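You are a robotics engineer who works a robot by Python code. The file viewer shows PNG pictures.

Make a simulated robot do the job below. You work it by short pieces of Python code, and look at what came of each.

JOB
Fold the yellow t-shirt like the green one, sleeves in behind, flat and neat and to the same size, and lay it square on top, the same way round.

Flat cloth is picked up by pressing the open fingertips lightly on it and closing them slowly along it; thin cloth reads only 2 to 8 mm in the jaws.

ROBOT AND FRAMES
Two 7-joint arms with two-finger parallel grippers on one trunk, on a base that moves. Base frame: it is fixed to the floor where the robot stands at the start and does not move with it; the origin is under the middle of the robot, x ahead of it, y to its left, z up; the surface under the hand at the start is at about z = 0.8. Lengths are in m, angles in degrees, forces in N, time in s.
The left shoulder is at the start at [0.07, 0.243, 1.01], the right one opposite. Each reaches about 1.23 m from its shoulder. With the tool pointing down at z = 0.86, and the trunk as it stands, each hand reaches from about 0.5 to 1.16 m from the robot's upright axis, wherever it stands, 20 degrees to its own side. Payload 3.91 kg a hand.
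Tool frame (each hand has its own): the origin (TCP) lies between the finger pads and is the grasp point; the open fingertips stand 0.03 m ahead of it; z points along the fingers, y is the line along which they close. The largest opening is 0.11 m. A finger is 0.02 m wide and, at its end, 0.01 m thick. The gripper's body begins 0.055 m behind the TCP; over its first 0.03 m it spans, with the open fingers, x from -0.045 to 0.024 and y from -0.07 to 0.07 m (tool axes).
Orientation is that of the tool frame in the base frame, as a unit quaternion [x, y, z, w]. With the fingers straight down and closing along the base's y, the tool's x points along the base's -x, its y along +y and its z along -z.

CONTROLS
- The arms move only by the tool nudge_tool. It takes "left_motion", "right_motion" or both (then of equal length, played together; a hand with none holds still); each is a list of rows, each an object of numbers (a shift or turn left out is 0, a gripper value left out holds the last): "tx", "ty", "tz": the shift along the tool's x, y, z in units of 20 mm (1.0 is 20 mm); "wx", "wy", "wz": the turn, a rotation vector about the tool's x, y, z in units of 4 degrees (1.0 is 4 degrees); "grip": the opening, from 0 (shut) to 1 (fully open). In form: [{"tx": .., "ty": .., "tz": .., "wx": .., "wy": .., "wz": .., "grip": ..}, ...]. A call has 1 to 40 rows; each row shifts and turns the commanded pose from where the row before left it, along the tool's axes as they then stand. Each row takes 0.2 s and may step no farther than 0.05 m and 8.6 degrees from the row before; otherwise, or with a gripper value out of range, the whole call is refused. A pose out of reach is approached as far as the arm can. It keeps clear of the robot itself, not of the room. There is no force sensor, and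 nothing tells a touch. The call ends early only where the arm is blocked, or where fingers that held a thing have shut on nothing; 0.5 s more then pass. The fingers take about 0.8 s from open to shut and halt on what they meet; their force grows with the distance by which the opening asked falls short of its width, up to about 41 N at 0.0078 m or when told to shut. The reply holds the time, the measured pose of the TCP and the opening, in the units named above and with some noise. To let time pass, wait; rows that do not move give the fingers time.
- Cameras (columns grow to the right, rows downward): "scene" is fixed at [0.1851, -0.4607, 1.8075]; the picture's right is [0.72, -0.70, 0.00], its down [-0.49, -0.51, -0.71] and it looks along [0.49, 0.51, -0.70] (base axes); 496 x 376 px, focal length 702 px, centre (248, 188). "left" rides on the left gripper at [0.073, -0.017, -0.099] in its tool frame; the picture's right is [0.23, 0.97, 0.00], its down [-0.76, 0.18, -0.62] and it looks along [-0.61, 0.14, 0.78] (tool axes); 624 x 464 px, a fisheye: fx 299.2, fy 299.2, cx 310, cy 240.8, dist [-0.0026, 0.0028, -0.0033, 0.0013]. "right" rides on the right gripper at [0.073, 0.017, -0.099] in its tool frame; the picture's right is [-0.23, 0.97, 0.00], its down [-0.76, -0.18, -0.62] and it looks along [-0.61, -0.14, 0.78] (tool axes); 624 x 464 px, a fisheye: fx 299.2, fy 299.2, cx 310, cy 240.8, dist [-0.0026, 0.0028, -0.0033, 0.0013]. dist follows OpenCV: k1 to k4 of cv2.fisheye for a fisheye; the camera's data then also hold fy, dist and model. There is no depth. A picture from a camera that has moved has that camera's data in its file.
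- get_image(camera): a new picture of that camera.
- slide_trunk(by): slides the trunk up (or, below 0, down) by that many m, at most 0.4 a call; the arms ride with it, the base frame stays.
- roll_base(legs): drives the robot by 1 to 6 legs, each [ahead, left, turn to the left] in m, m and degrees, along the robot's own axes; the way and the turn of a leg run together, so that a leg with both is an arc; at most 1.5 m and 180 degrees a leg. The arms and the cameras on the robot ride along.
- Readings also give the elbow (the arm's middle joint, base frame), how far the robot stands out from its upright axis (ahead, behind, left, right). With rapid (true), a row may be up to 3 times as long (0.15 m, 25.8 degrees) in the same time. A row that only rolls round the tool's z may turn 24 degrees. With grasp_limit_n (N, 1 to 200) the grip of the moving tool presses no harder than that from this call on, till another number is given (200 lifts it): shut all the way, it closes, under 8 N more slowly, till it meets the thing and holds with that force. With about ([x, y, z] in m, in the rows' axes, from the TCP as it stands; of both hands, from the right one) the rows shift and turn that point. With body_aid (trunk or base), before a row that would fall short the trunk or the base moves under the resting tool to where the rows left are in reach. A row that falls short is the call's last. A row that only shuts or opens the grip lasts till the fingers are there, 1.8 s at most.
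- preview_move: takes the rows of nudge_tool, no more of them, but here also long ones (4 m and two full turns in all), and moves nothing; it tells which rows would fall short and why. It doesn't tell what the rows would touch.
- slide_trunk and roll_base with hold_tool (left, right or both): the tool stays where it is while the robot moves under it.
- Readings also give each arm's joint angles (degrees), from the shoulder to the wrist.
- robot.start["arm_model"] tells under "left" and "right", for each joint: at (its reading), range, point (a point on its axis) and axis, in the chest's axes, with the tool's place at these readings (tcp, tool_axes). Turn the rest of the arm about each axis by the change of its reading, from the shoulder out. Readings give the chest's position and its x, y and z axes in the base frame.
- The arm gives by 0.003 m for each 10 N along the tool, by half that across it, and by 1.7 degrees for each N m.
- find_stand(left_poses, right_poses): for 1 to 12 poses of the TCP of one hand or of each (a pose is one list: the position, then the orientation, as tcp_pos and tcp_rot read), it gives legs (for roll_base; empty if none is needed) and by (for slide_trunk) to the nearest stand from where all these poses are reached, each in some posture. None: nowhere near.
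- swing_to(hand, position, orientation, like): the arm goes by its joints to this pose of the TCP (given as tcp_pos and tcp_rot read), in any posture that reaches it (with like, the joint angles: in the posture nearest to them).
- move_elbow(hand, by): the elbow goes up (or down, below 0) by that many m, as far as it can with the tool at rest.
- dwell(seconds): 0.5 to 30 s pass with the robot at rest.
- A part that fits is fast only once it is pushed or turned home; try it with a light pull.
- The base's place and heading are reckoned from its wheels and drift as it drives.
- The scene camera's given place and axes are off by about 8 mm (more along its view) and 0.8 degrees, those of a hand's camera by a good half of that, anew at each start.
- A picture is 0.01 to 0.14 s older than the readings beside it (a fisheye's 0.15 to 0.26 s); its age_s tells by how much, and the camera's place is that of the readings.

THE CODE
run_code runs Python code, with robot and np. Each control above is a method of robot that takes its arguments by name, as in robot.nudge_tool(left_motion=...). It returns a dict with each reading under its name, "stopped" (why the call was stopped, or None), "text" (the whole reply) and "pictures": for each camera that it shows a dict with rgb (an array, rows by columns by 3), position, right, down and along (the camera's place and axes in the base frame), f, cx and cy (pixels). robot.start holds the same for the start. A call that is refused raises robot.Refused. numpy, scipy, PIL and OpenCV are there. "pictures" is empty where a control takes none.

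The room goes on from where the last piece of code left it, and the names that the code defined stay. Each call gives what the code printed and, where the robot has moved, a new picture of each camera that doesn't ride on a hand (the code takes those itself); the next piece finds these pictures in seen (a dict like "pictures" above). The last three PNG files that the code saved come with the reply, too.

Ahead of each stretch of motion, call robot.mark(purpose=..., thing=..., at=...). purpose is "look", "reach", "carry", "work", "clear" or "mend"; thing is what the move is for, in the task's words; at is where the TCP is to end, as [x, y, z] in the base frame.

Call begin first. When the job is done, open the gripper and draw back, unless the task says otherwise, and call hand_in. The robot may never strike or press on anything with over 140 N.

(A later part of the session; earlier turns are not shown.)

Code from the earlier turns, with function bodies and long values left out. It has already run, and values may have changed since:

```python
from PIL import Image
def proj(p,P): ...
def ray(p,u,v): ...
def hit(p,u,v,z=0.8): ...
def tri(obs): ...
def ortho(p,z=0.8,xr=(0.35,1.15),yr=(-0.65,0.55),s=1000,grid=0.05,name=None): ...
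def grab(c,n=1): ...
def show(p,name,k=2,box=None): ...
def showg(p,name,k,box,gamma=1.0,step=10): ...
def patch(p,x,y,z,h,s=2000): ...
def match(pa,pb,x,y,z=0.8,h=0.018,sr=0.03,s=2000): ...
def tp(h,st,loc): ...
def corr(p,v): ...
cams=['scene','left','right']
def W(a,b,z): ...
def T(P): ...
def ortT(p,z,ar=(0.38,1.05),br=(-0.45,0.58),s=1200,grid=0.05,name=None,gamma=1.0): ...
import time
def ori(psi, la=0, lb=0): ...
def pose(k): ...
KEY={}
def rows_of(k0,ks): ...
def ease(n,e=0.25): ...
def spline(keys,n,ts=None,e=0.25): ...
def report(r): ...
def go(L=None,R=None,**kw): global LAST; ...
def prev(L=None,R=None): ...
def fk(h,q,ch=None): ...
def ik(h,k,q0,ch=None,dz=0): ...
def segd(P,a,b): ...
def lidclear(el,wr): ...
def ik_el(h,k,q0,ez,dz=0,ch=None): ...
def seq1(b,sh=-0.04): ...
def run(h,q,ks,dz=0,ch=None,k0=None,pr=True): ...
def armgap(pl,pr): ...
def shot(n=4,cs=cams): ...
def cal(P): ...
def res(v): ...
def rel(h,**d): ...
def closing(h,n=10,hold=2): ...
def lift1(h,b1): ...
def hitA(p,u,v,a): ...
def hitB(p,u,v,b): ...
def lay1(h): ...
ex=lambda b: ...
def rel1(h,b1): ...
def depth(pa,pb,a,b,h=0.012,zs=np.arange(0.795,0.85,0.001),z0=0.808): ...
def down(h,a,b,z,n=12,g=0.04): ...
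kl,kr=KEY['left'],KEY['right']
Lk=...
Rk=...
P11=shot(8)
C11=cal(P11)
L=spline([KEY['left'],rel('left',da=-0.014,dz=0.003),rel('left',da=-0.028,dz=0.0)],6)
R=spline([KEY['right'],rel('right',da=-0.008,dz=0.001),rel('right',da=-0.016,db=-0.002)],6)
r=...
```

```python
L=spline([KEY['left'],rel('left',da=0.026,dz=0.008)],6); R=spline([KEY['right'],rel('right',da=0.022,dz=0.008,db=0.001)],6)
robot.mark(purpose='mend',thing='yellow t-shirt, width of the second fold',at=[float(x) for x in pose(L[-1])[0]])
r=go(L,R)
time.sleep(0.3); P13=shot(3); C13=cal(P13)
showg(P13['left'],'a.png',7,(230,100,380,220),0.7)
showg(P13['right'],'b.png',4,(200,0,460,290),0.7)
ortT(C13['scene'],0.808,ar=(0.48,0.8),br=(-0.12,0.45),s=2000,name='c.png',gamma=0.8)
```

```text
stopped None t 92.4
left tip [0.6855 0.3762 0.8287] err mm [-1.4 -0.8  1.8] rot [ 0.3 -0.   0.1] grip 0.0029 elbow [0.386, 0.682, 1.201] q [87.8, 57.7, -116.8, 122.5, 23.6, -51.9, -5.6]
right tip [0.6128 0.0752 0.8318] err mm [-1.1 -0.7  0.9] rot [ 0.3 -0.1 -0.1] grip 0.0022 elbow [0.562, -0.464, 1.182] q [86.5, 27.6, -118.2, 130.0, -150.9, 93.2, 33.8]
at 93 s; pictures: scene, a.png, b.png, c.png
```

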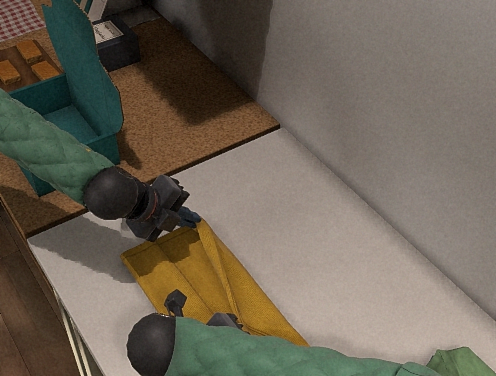

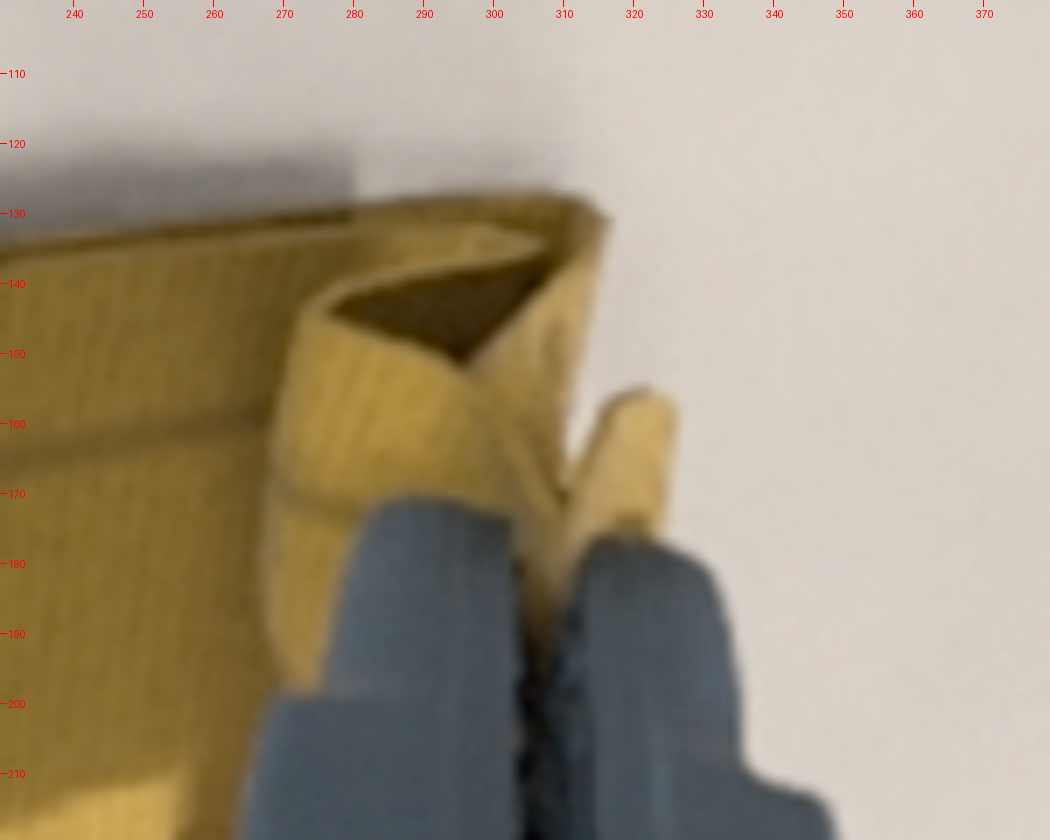

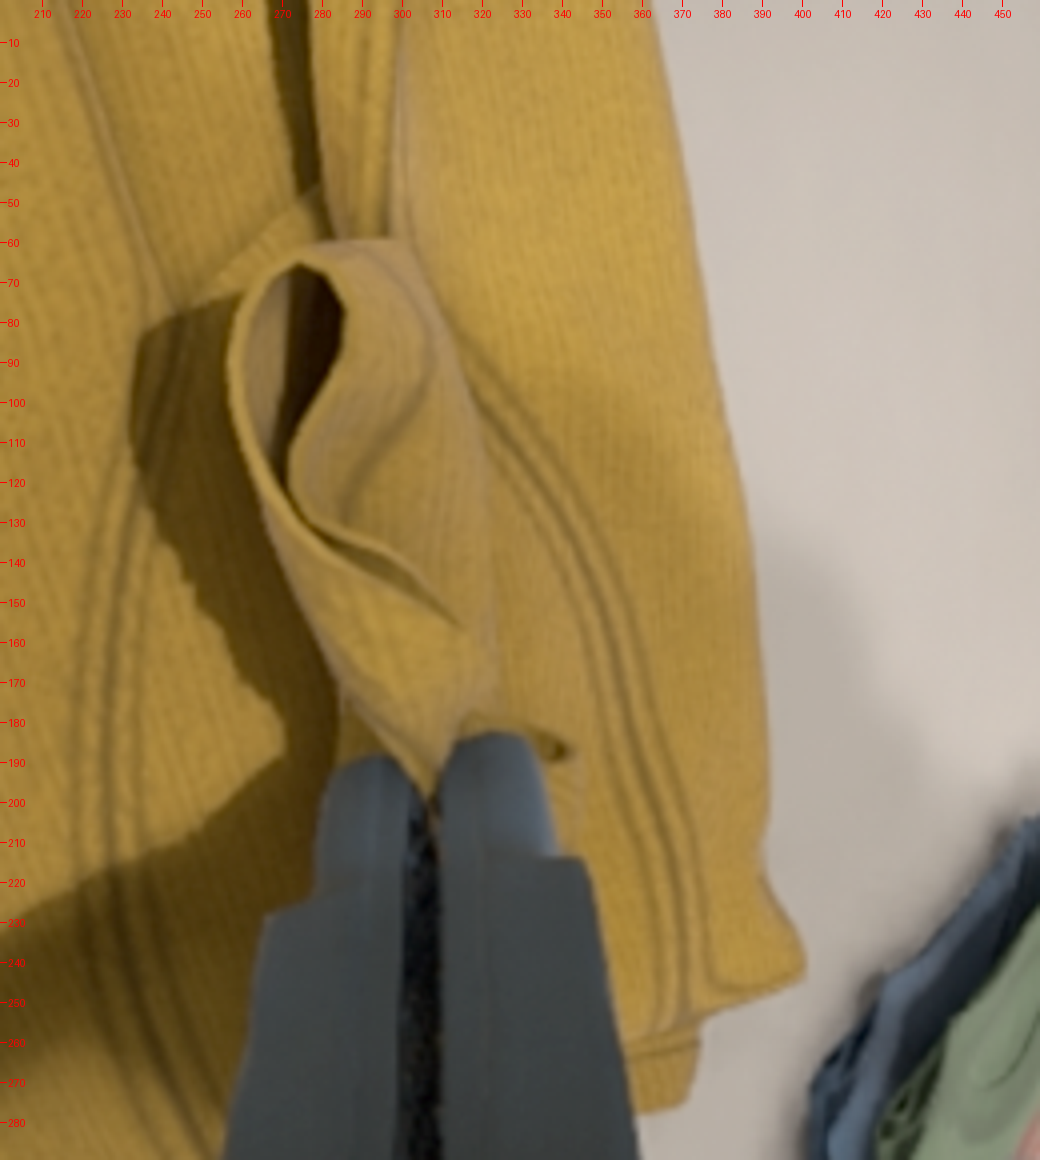

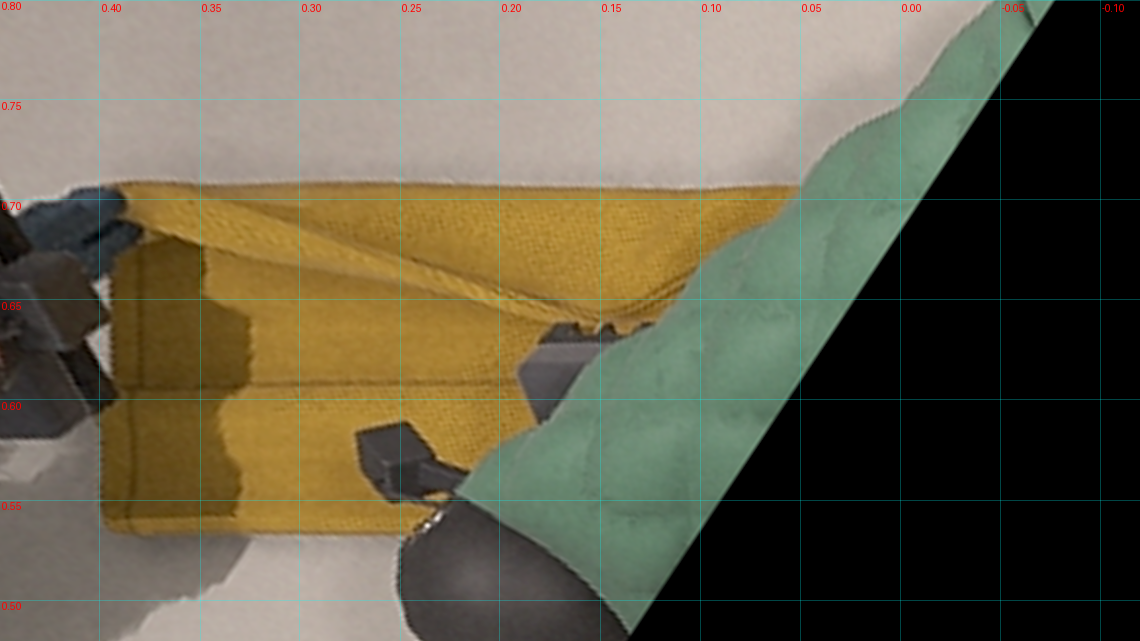

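```python
def rel2(h,da,end):
    k=KEY[h].copy(); k[6]=0.02
    s=[k]*2
    k1=k.copy(); k1[0]+=da*0.5; k2=k.copy(); k2[0]+=da; k2[2]+=0.003; k2[4]=42
    k3=k2.copy(); k3[0]-=0.008; k3[2]+=0.045; k3[4]=30; k3[6]=0.026
    return s+spline([k,k1,k2,k3,end],20,[0,0.2,0.42,0.62,1],e=0.15)
L=rel2('left',-0.055,[0.60,0.31,0.97,105,5,0,0.04]); R=rel2('right',-0.058,[0.62,0.05,0.98,80,5,0,0.04])
r=prev(L,R)
if 'every row' in r['text']:
    robot.mark(purpose='clear',thing='yellow t-shirt, second fold',at=[float(x) for x in pose(L[-1])[0]])
    r=go(L,R)
    time.sleep(0.3); P14=shot(4); C14=cal(P14)
    show(P14['left'],'a.png'); show(P14['right'],'b.png')
    ims=[ortT(C14[c],0.808,ar=(0.5,0.75),br=(-0.1,0.45),s=2000,gamma=0.8) for c in cams]
    o=Image.new('RGB',(ims[0].width,ims[0].height*3))
    for i,im in enumerate(ims): o.paste(im,(0,i*im.height))
    o.save('c.png')
```

```text
every row is in reach
stopped None t 102.8
left tip [0.5983 0.3097 0.9719] err mm [-1.7 -0.2  1.9] rot [ 0.  -0.2  0.1] grip 0.0409 elbow [0.422, 0.645, 1.319] q [106.6, 51.5, -113.5, 125.0, 87.6, -73.0, -13.3]
right tip [0.6194 0.0492 0.9814] err mm [-0.5 -0.8  1.4] rot [ 0.  -0.1  0.1] grip 0.0406 elbow [0.513, -0.555, 1.249] q [93.0, 39.1, -96.1, 124.7, -95.9, 85.7, 16.6]
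at 103 s; pictures: scene, a.png, b.png, c.png
```

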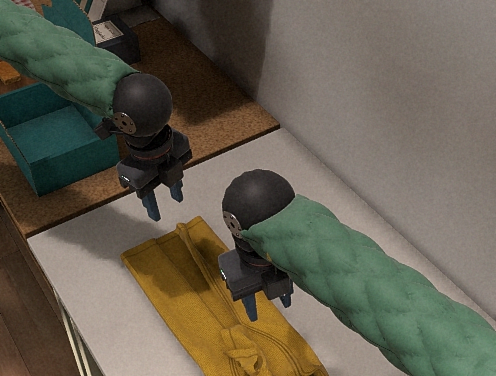

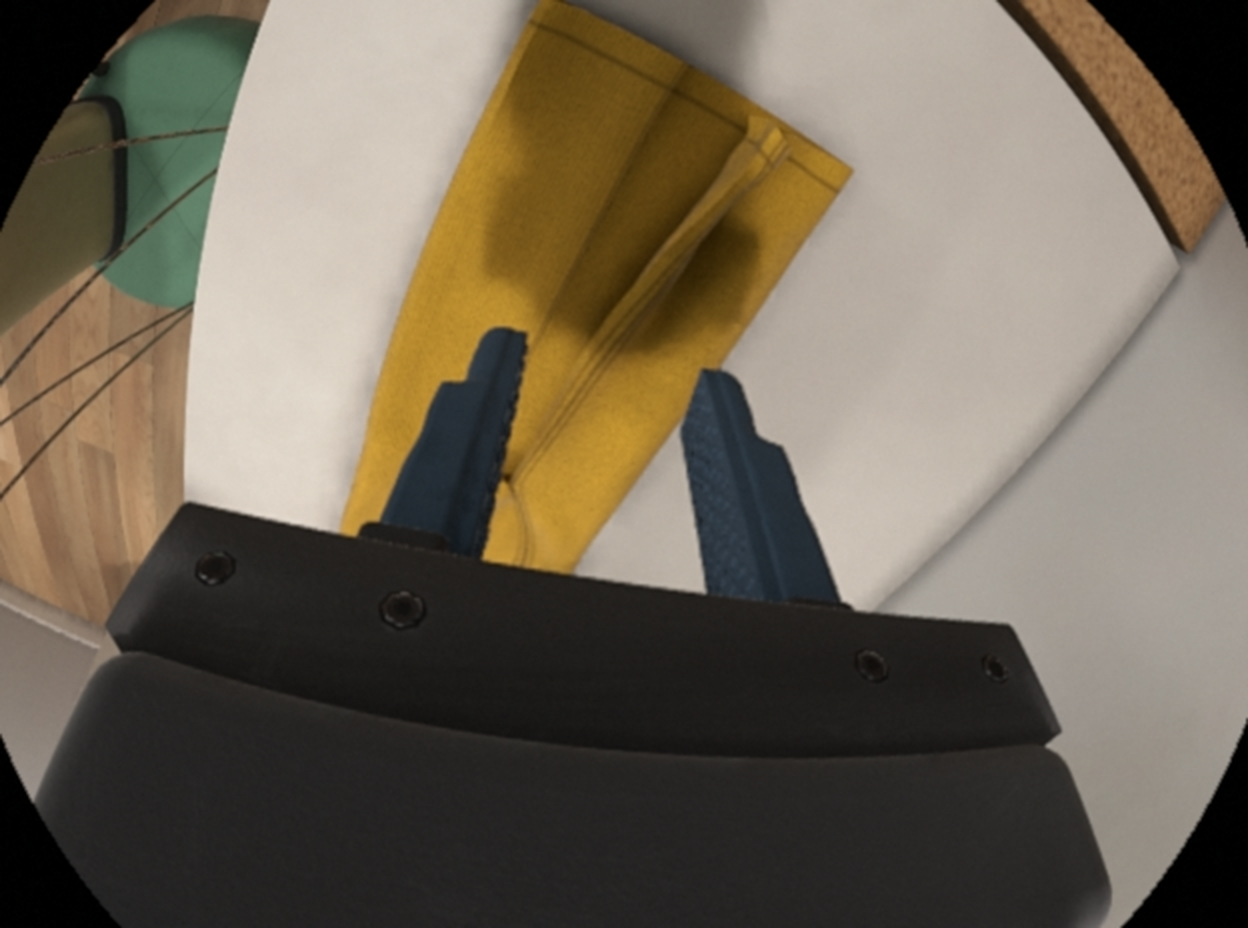

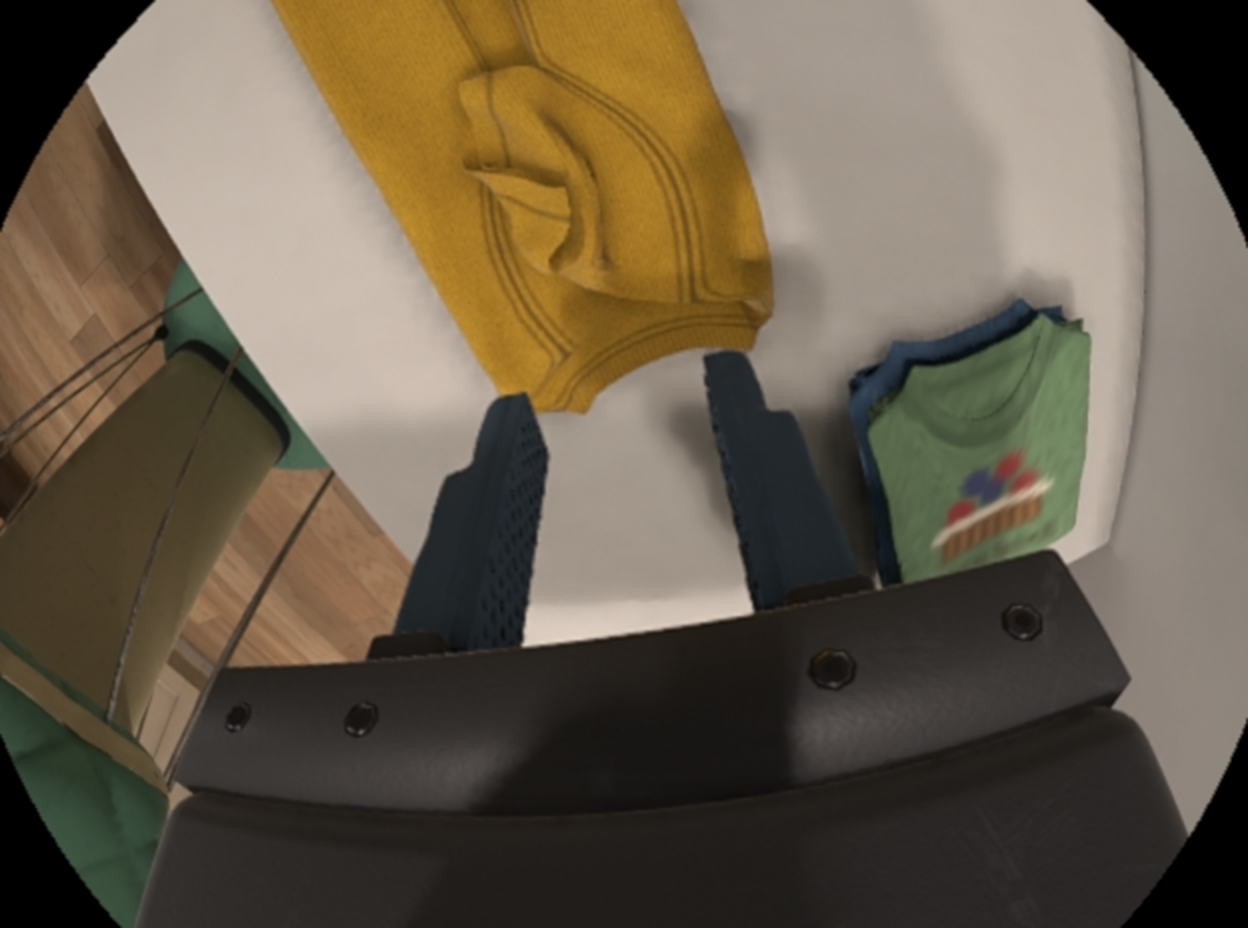

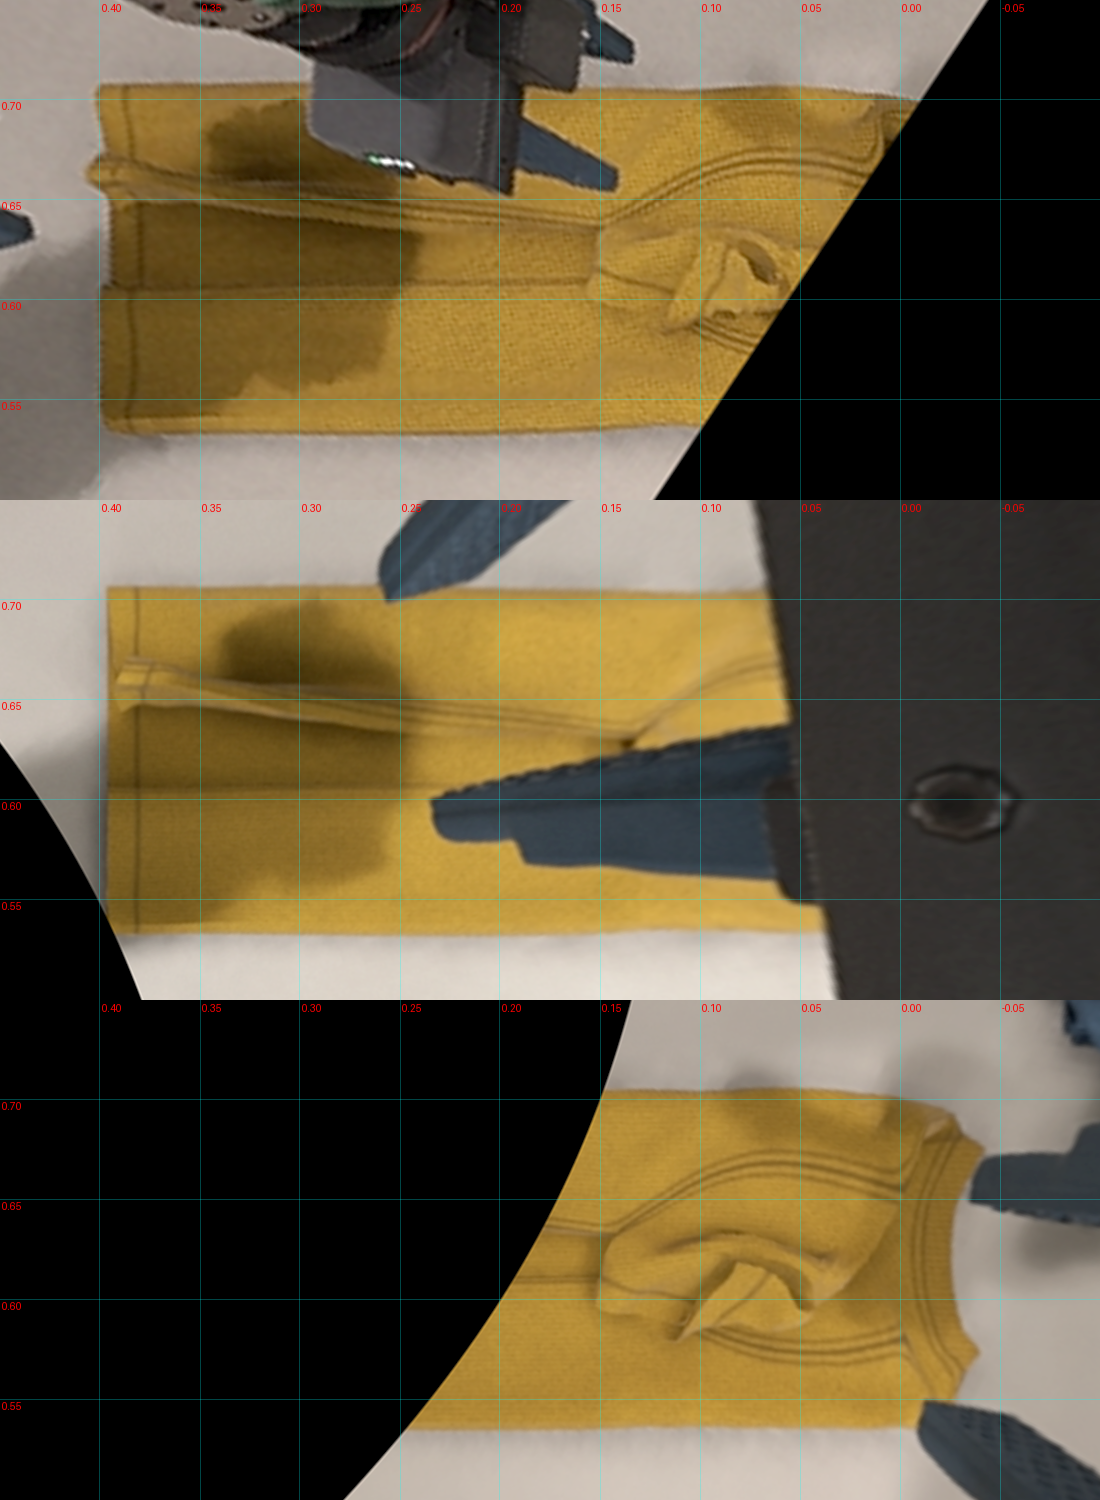

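```python
P14=shot(10); C14=cal(P14)
showg(P14['right'],'a.png',8,(210,10,350,170),0.8)
showg(P14['left'],'b.png',7,(290,30,440,190),0.6)
showg(P14['scene'],'c.png',7,(150,205,310,376),0.7)
```

```text
at 103 s; pictures: a.png, b.png, c.png
```

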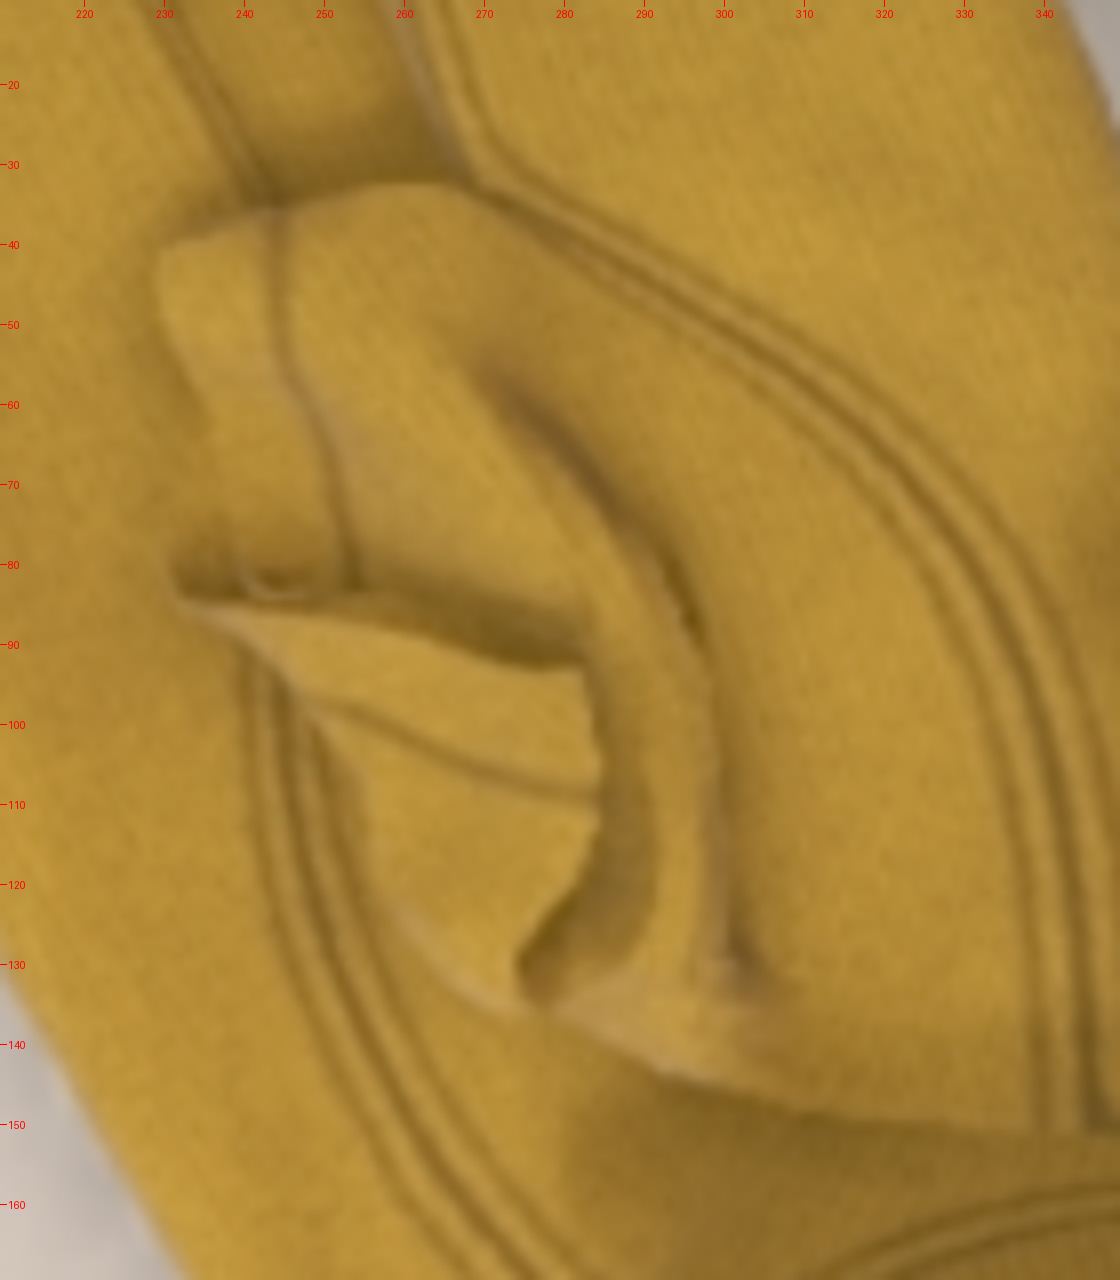

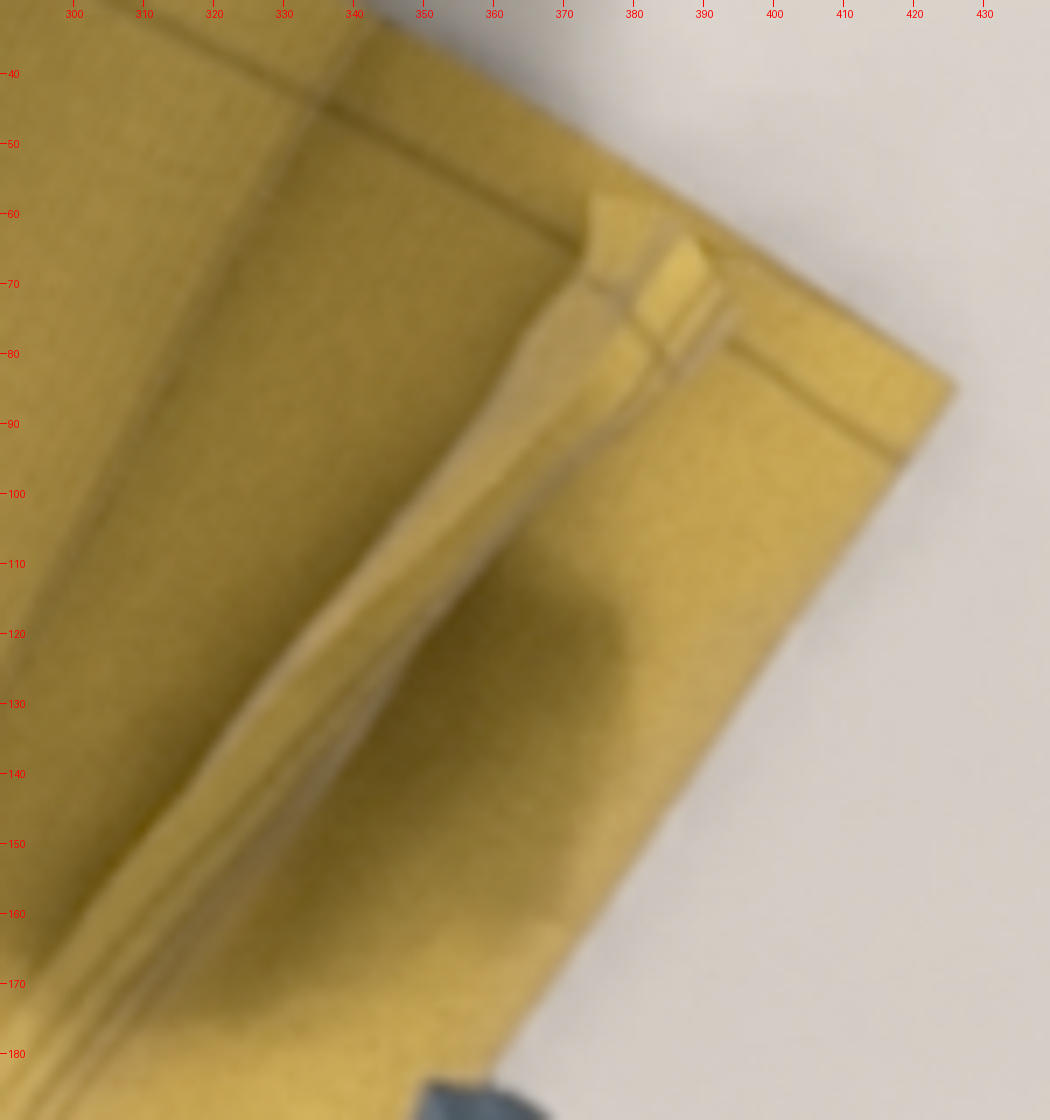

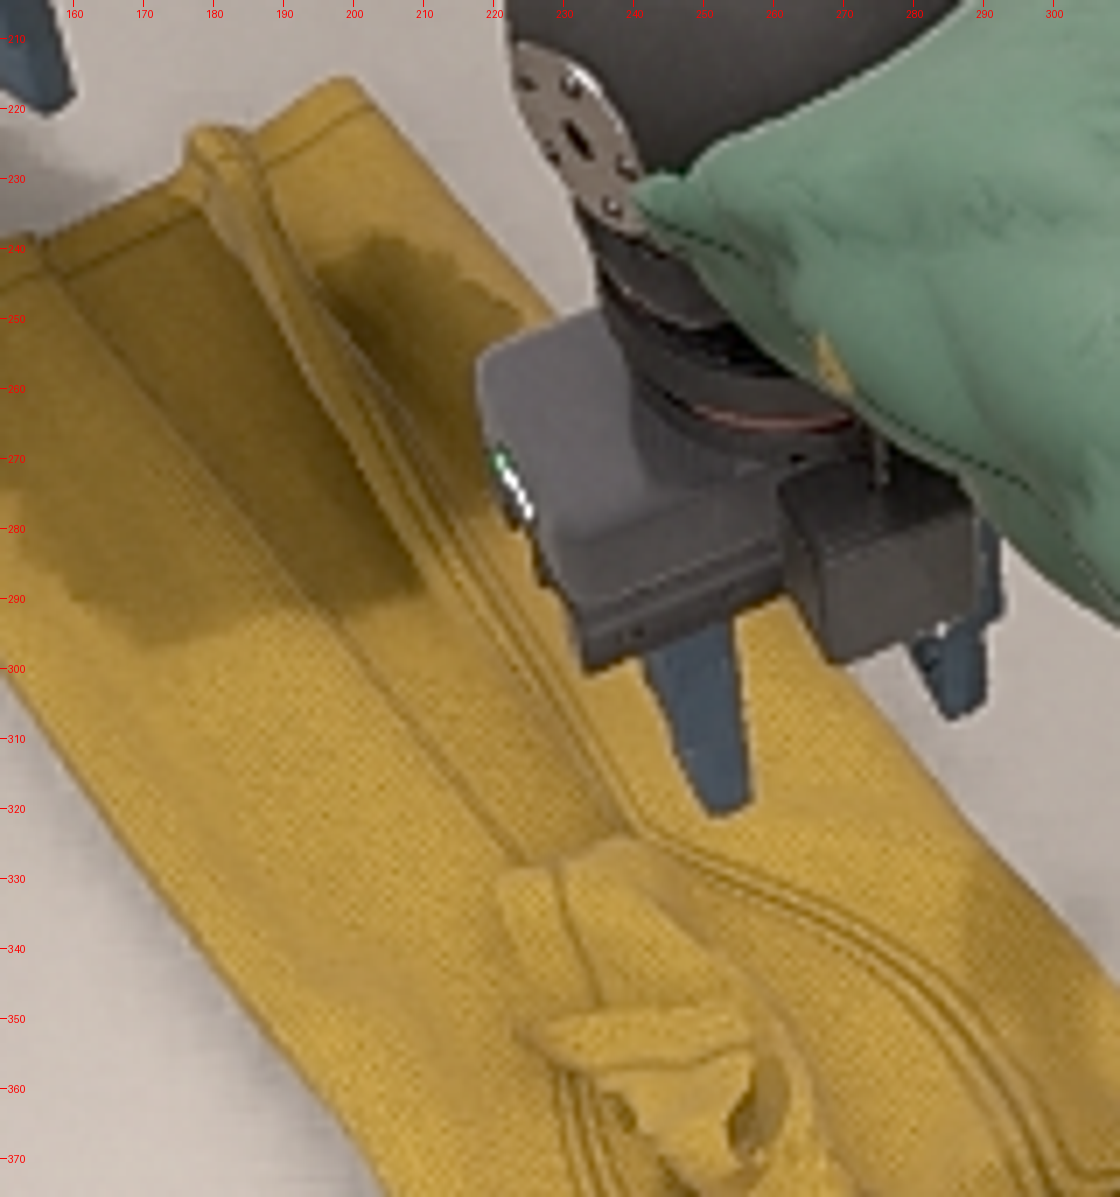

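```python
def t2(C,c1,a,c2,b): 
    X,e=tri([(C[c1],*a),(C[c2],*b)]); return T(X).round(4),round(e[0]*1000,1)
for n,a,b in [('tip',(282.5,93),(256,349)),('tip stitch',(284,109),(256,354.5)),('cuff fold',(232,85),(223,351)),('cuff low',(229,41),(220.5,329.5)),('cuff stitch',(244,36),(228.5,329)),('armpit',(269,33),(240,324)),('stitch2',(253,82),(235,348)),('corner',(275,132),(254,370))]:
    print(n,t2(C14,'right',a,'scene',b))
for n,a,b in [('hem top',(388,63),(177.5,223)),('hem low',(374,57),(174,230)),('stitch',(393,78),(187,228)),('stitch far',(419,95),(202,219.5)),('stitch base',(372,65),(178,234.5)),('1st flap stitch',(335,45),(156,243))]:
    print(n,t2(C14,'left',a,'scene',b))
```

```text
tip (array([0.6221, 0.0835, 0.8296]), np.float64(1.4))
tip stitch (array([0.6159, 0.0711, 0.8356]), np.float64(0.5))
cuff fold (array([0.5811, 0.1125, 0.8212]), np.float64(1.1))
cuff low (array([0.5987, 0.151 , 0.8202]), np.float64(0.4))
cuff stitch (array([0.6124, 0.1491, 0.8128]), np.float64(0.8))
armpit (array([0.6327, 0.1418, 0.819 ]), np.float64(1.0))
stitch2 (array([0.5998, 0.1059, 0.8225]), np.float64(1.2))
corner (array([0.599 , 0.0531, 0.8304]), np.float64(0.3))
hem top (array([0.6539, 0.391 , 0.8263]), np.float64(1.4))
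hem low (array([0.6439, 0.3892, 0.8143]), np.float64(1.9))
stitch (array([0.6697, 0.3819, 0.8126]), np.float64(0.3))
stitch far (array([0.7028, 0.3825, 0.8152]), np.float64(0.2))
stitch base (array([0.6482, 0.3817, 0.8065]), np.float64(1.2))
1st flap stitch (array([0.6039, 0.3808, 0.8131]), np.float64(1.1))
at 103 s; pictures: none, as the robot has not moved
```

```python
OFF={'left':np.array([-0.0014,-0.0005,0.002]),'right':np.array([-0.0009,-0.001,0.0013])}
def holdkey(h,a_in,b,z,g,la=-6,psi=90):
    # far finger's inner tip edge at (a_in,b,z); returns key of the fingertip midpoint
    y=T(ori(psi,la,0).apply([0,1,0])); f=np.array([a_in,b,z])-y*g/2-OFF[h]
    return np.array([*f,psi,la,0,g])
def to_press(h,e,n=12):
    k=KEY[h]; m=e.copy(); m[2]=0.885; m[:2]=e[:2]-0.12*(e[:2]-k[:2]); u=e.copy(); u[2]+=0.012
    s=spline([k,m,u],n,[0,0.62,1],e=0.3)
    for dz in (0.006,0.002,0): x=e.copy(); x[2]+=dz; s.append(x)
    return s
HL=(0.694,0.366,0.8055); HR=(0.666,0.079,0.8085)
L=to_press('left',holdkey('left',*HL,0.012)); R=to_press('right',holdkey('right',*HR,0.012))
robot.mark(purpose='mend',thing='yellow t-shirt, curled hem edge and sleeve tip',at=[float(x) for x in pose(L[-1])[0]])
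r=go(L,R)
time.sleep(0.3); P15=shot(2)
show(P15['left'],'a.png'); show(P15['right'],'b.png')
```

```text
stopped None t 106.6
left tip [0.688  0.3659 0.8064] err mm [-1.4 -0.5  2.2] rot [ 0.1 -0.1  0.2] grip 0.0109 elbow [0.484, 0.592, 1.246] q [94.5, 43.7, -118.0, 101.9, 92.4, -68.9, -44.5]
right tip [0.6603 0.0787 0.8091] err mm [-0.7 -1.3  1.2] rot [-0.1  0.  -0. ] grip 0.0108 elbow [0.533, -0.513, 1.154] q [81.6, 33.8, -101.5, 109.0, -96.7, 77.2, -3.4]
at 107 s; pictures: scene, a.png, b.png
```

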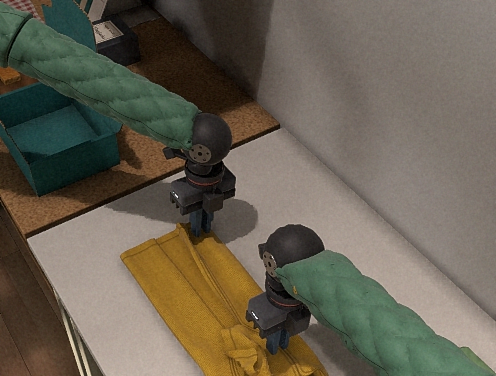

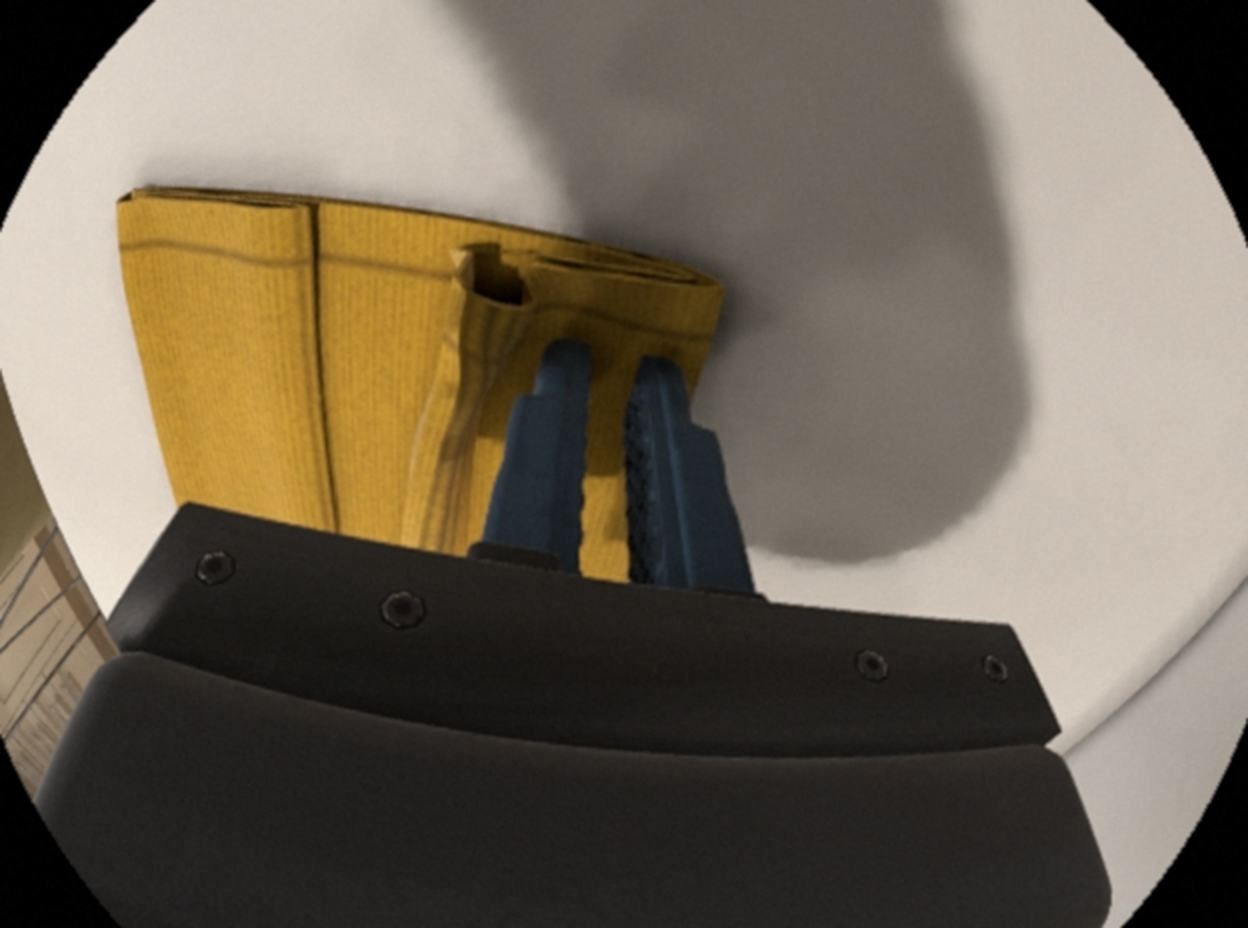

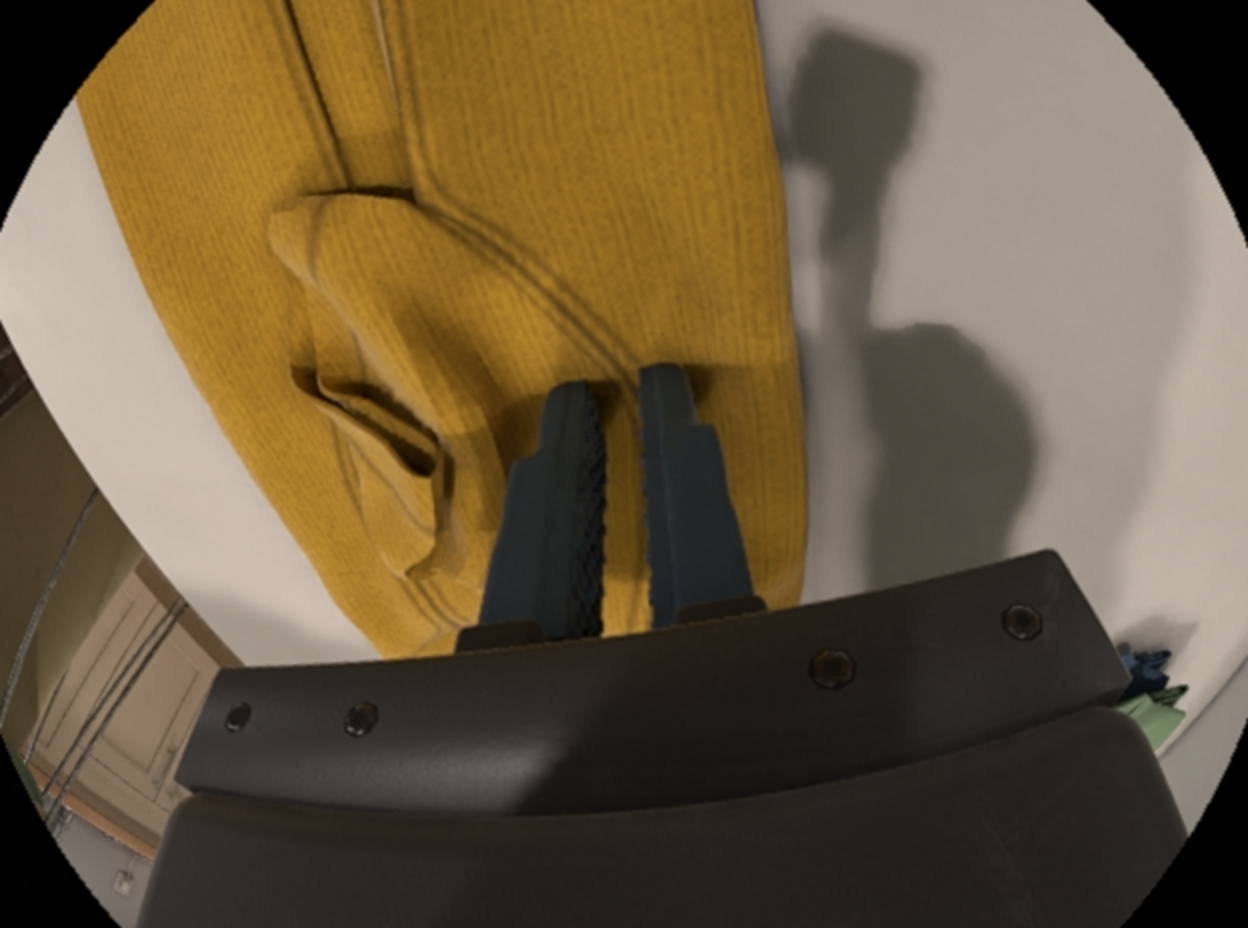

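```python
HL=(0.694,0.366,0.8043); HR=(0.666,0.079,0.807)
n=14
L=[holdkey('left',*HL,0.012)]+[holdkey('left',*HL,g) for g in np.linspace(0.012,0.072,n+1)[1:]]
R=[holdkey('right',*HR,0.012)]+[holdkey('right',*HR,g) for g in np.linspace(0.012,0.106,n+1)[1:]]
robot.mark(purpose='mend',thing='yellow t-shirt, smooth hem edge and sleeve tip',at=[float(x) for x in pose(L[-1])[0]])
r=go(L,R)
time.sleep(0.3); P16=shot(2)
show(P16['left'],'a.png'); show(P16['right'],'b.png'); show(P16['scene'],'c.png',4,(100,180,360,376))
```

```text
stopped None t 110.0
left tip [0.6593 0.3657 0.8082] err mm [-0.4 -0.7  2.1] rot [-0.2 -0.2 -0.1] grip 0.0716 elbow [0.469, 0.609, 1.246] q [94.7, 46.0, -118.1, 106.1, 90.4, -68.8, -41.9]
right tip [0.6136 0.0787 0.8128] err mm [-0.8 -1.4  1.6] rot [-0.4  0.2 -0. ] grip 0.106 elbow [0.53, -0.518, 1.151] q [81.1, 34.4, -101.8, 114.7, -98.7, 77.5, 1.9]
at 110 s; pictures: scene, a.png, b.png, c.png
```

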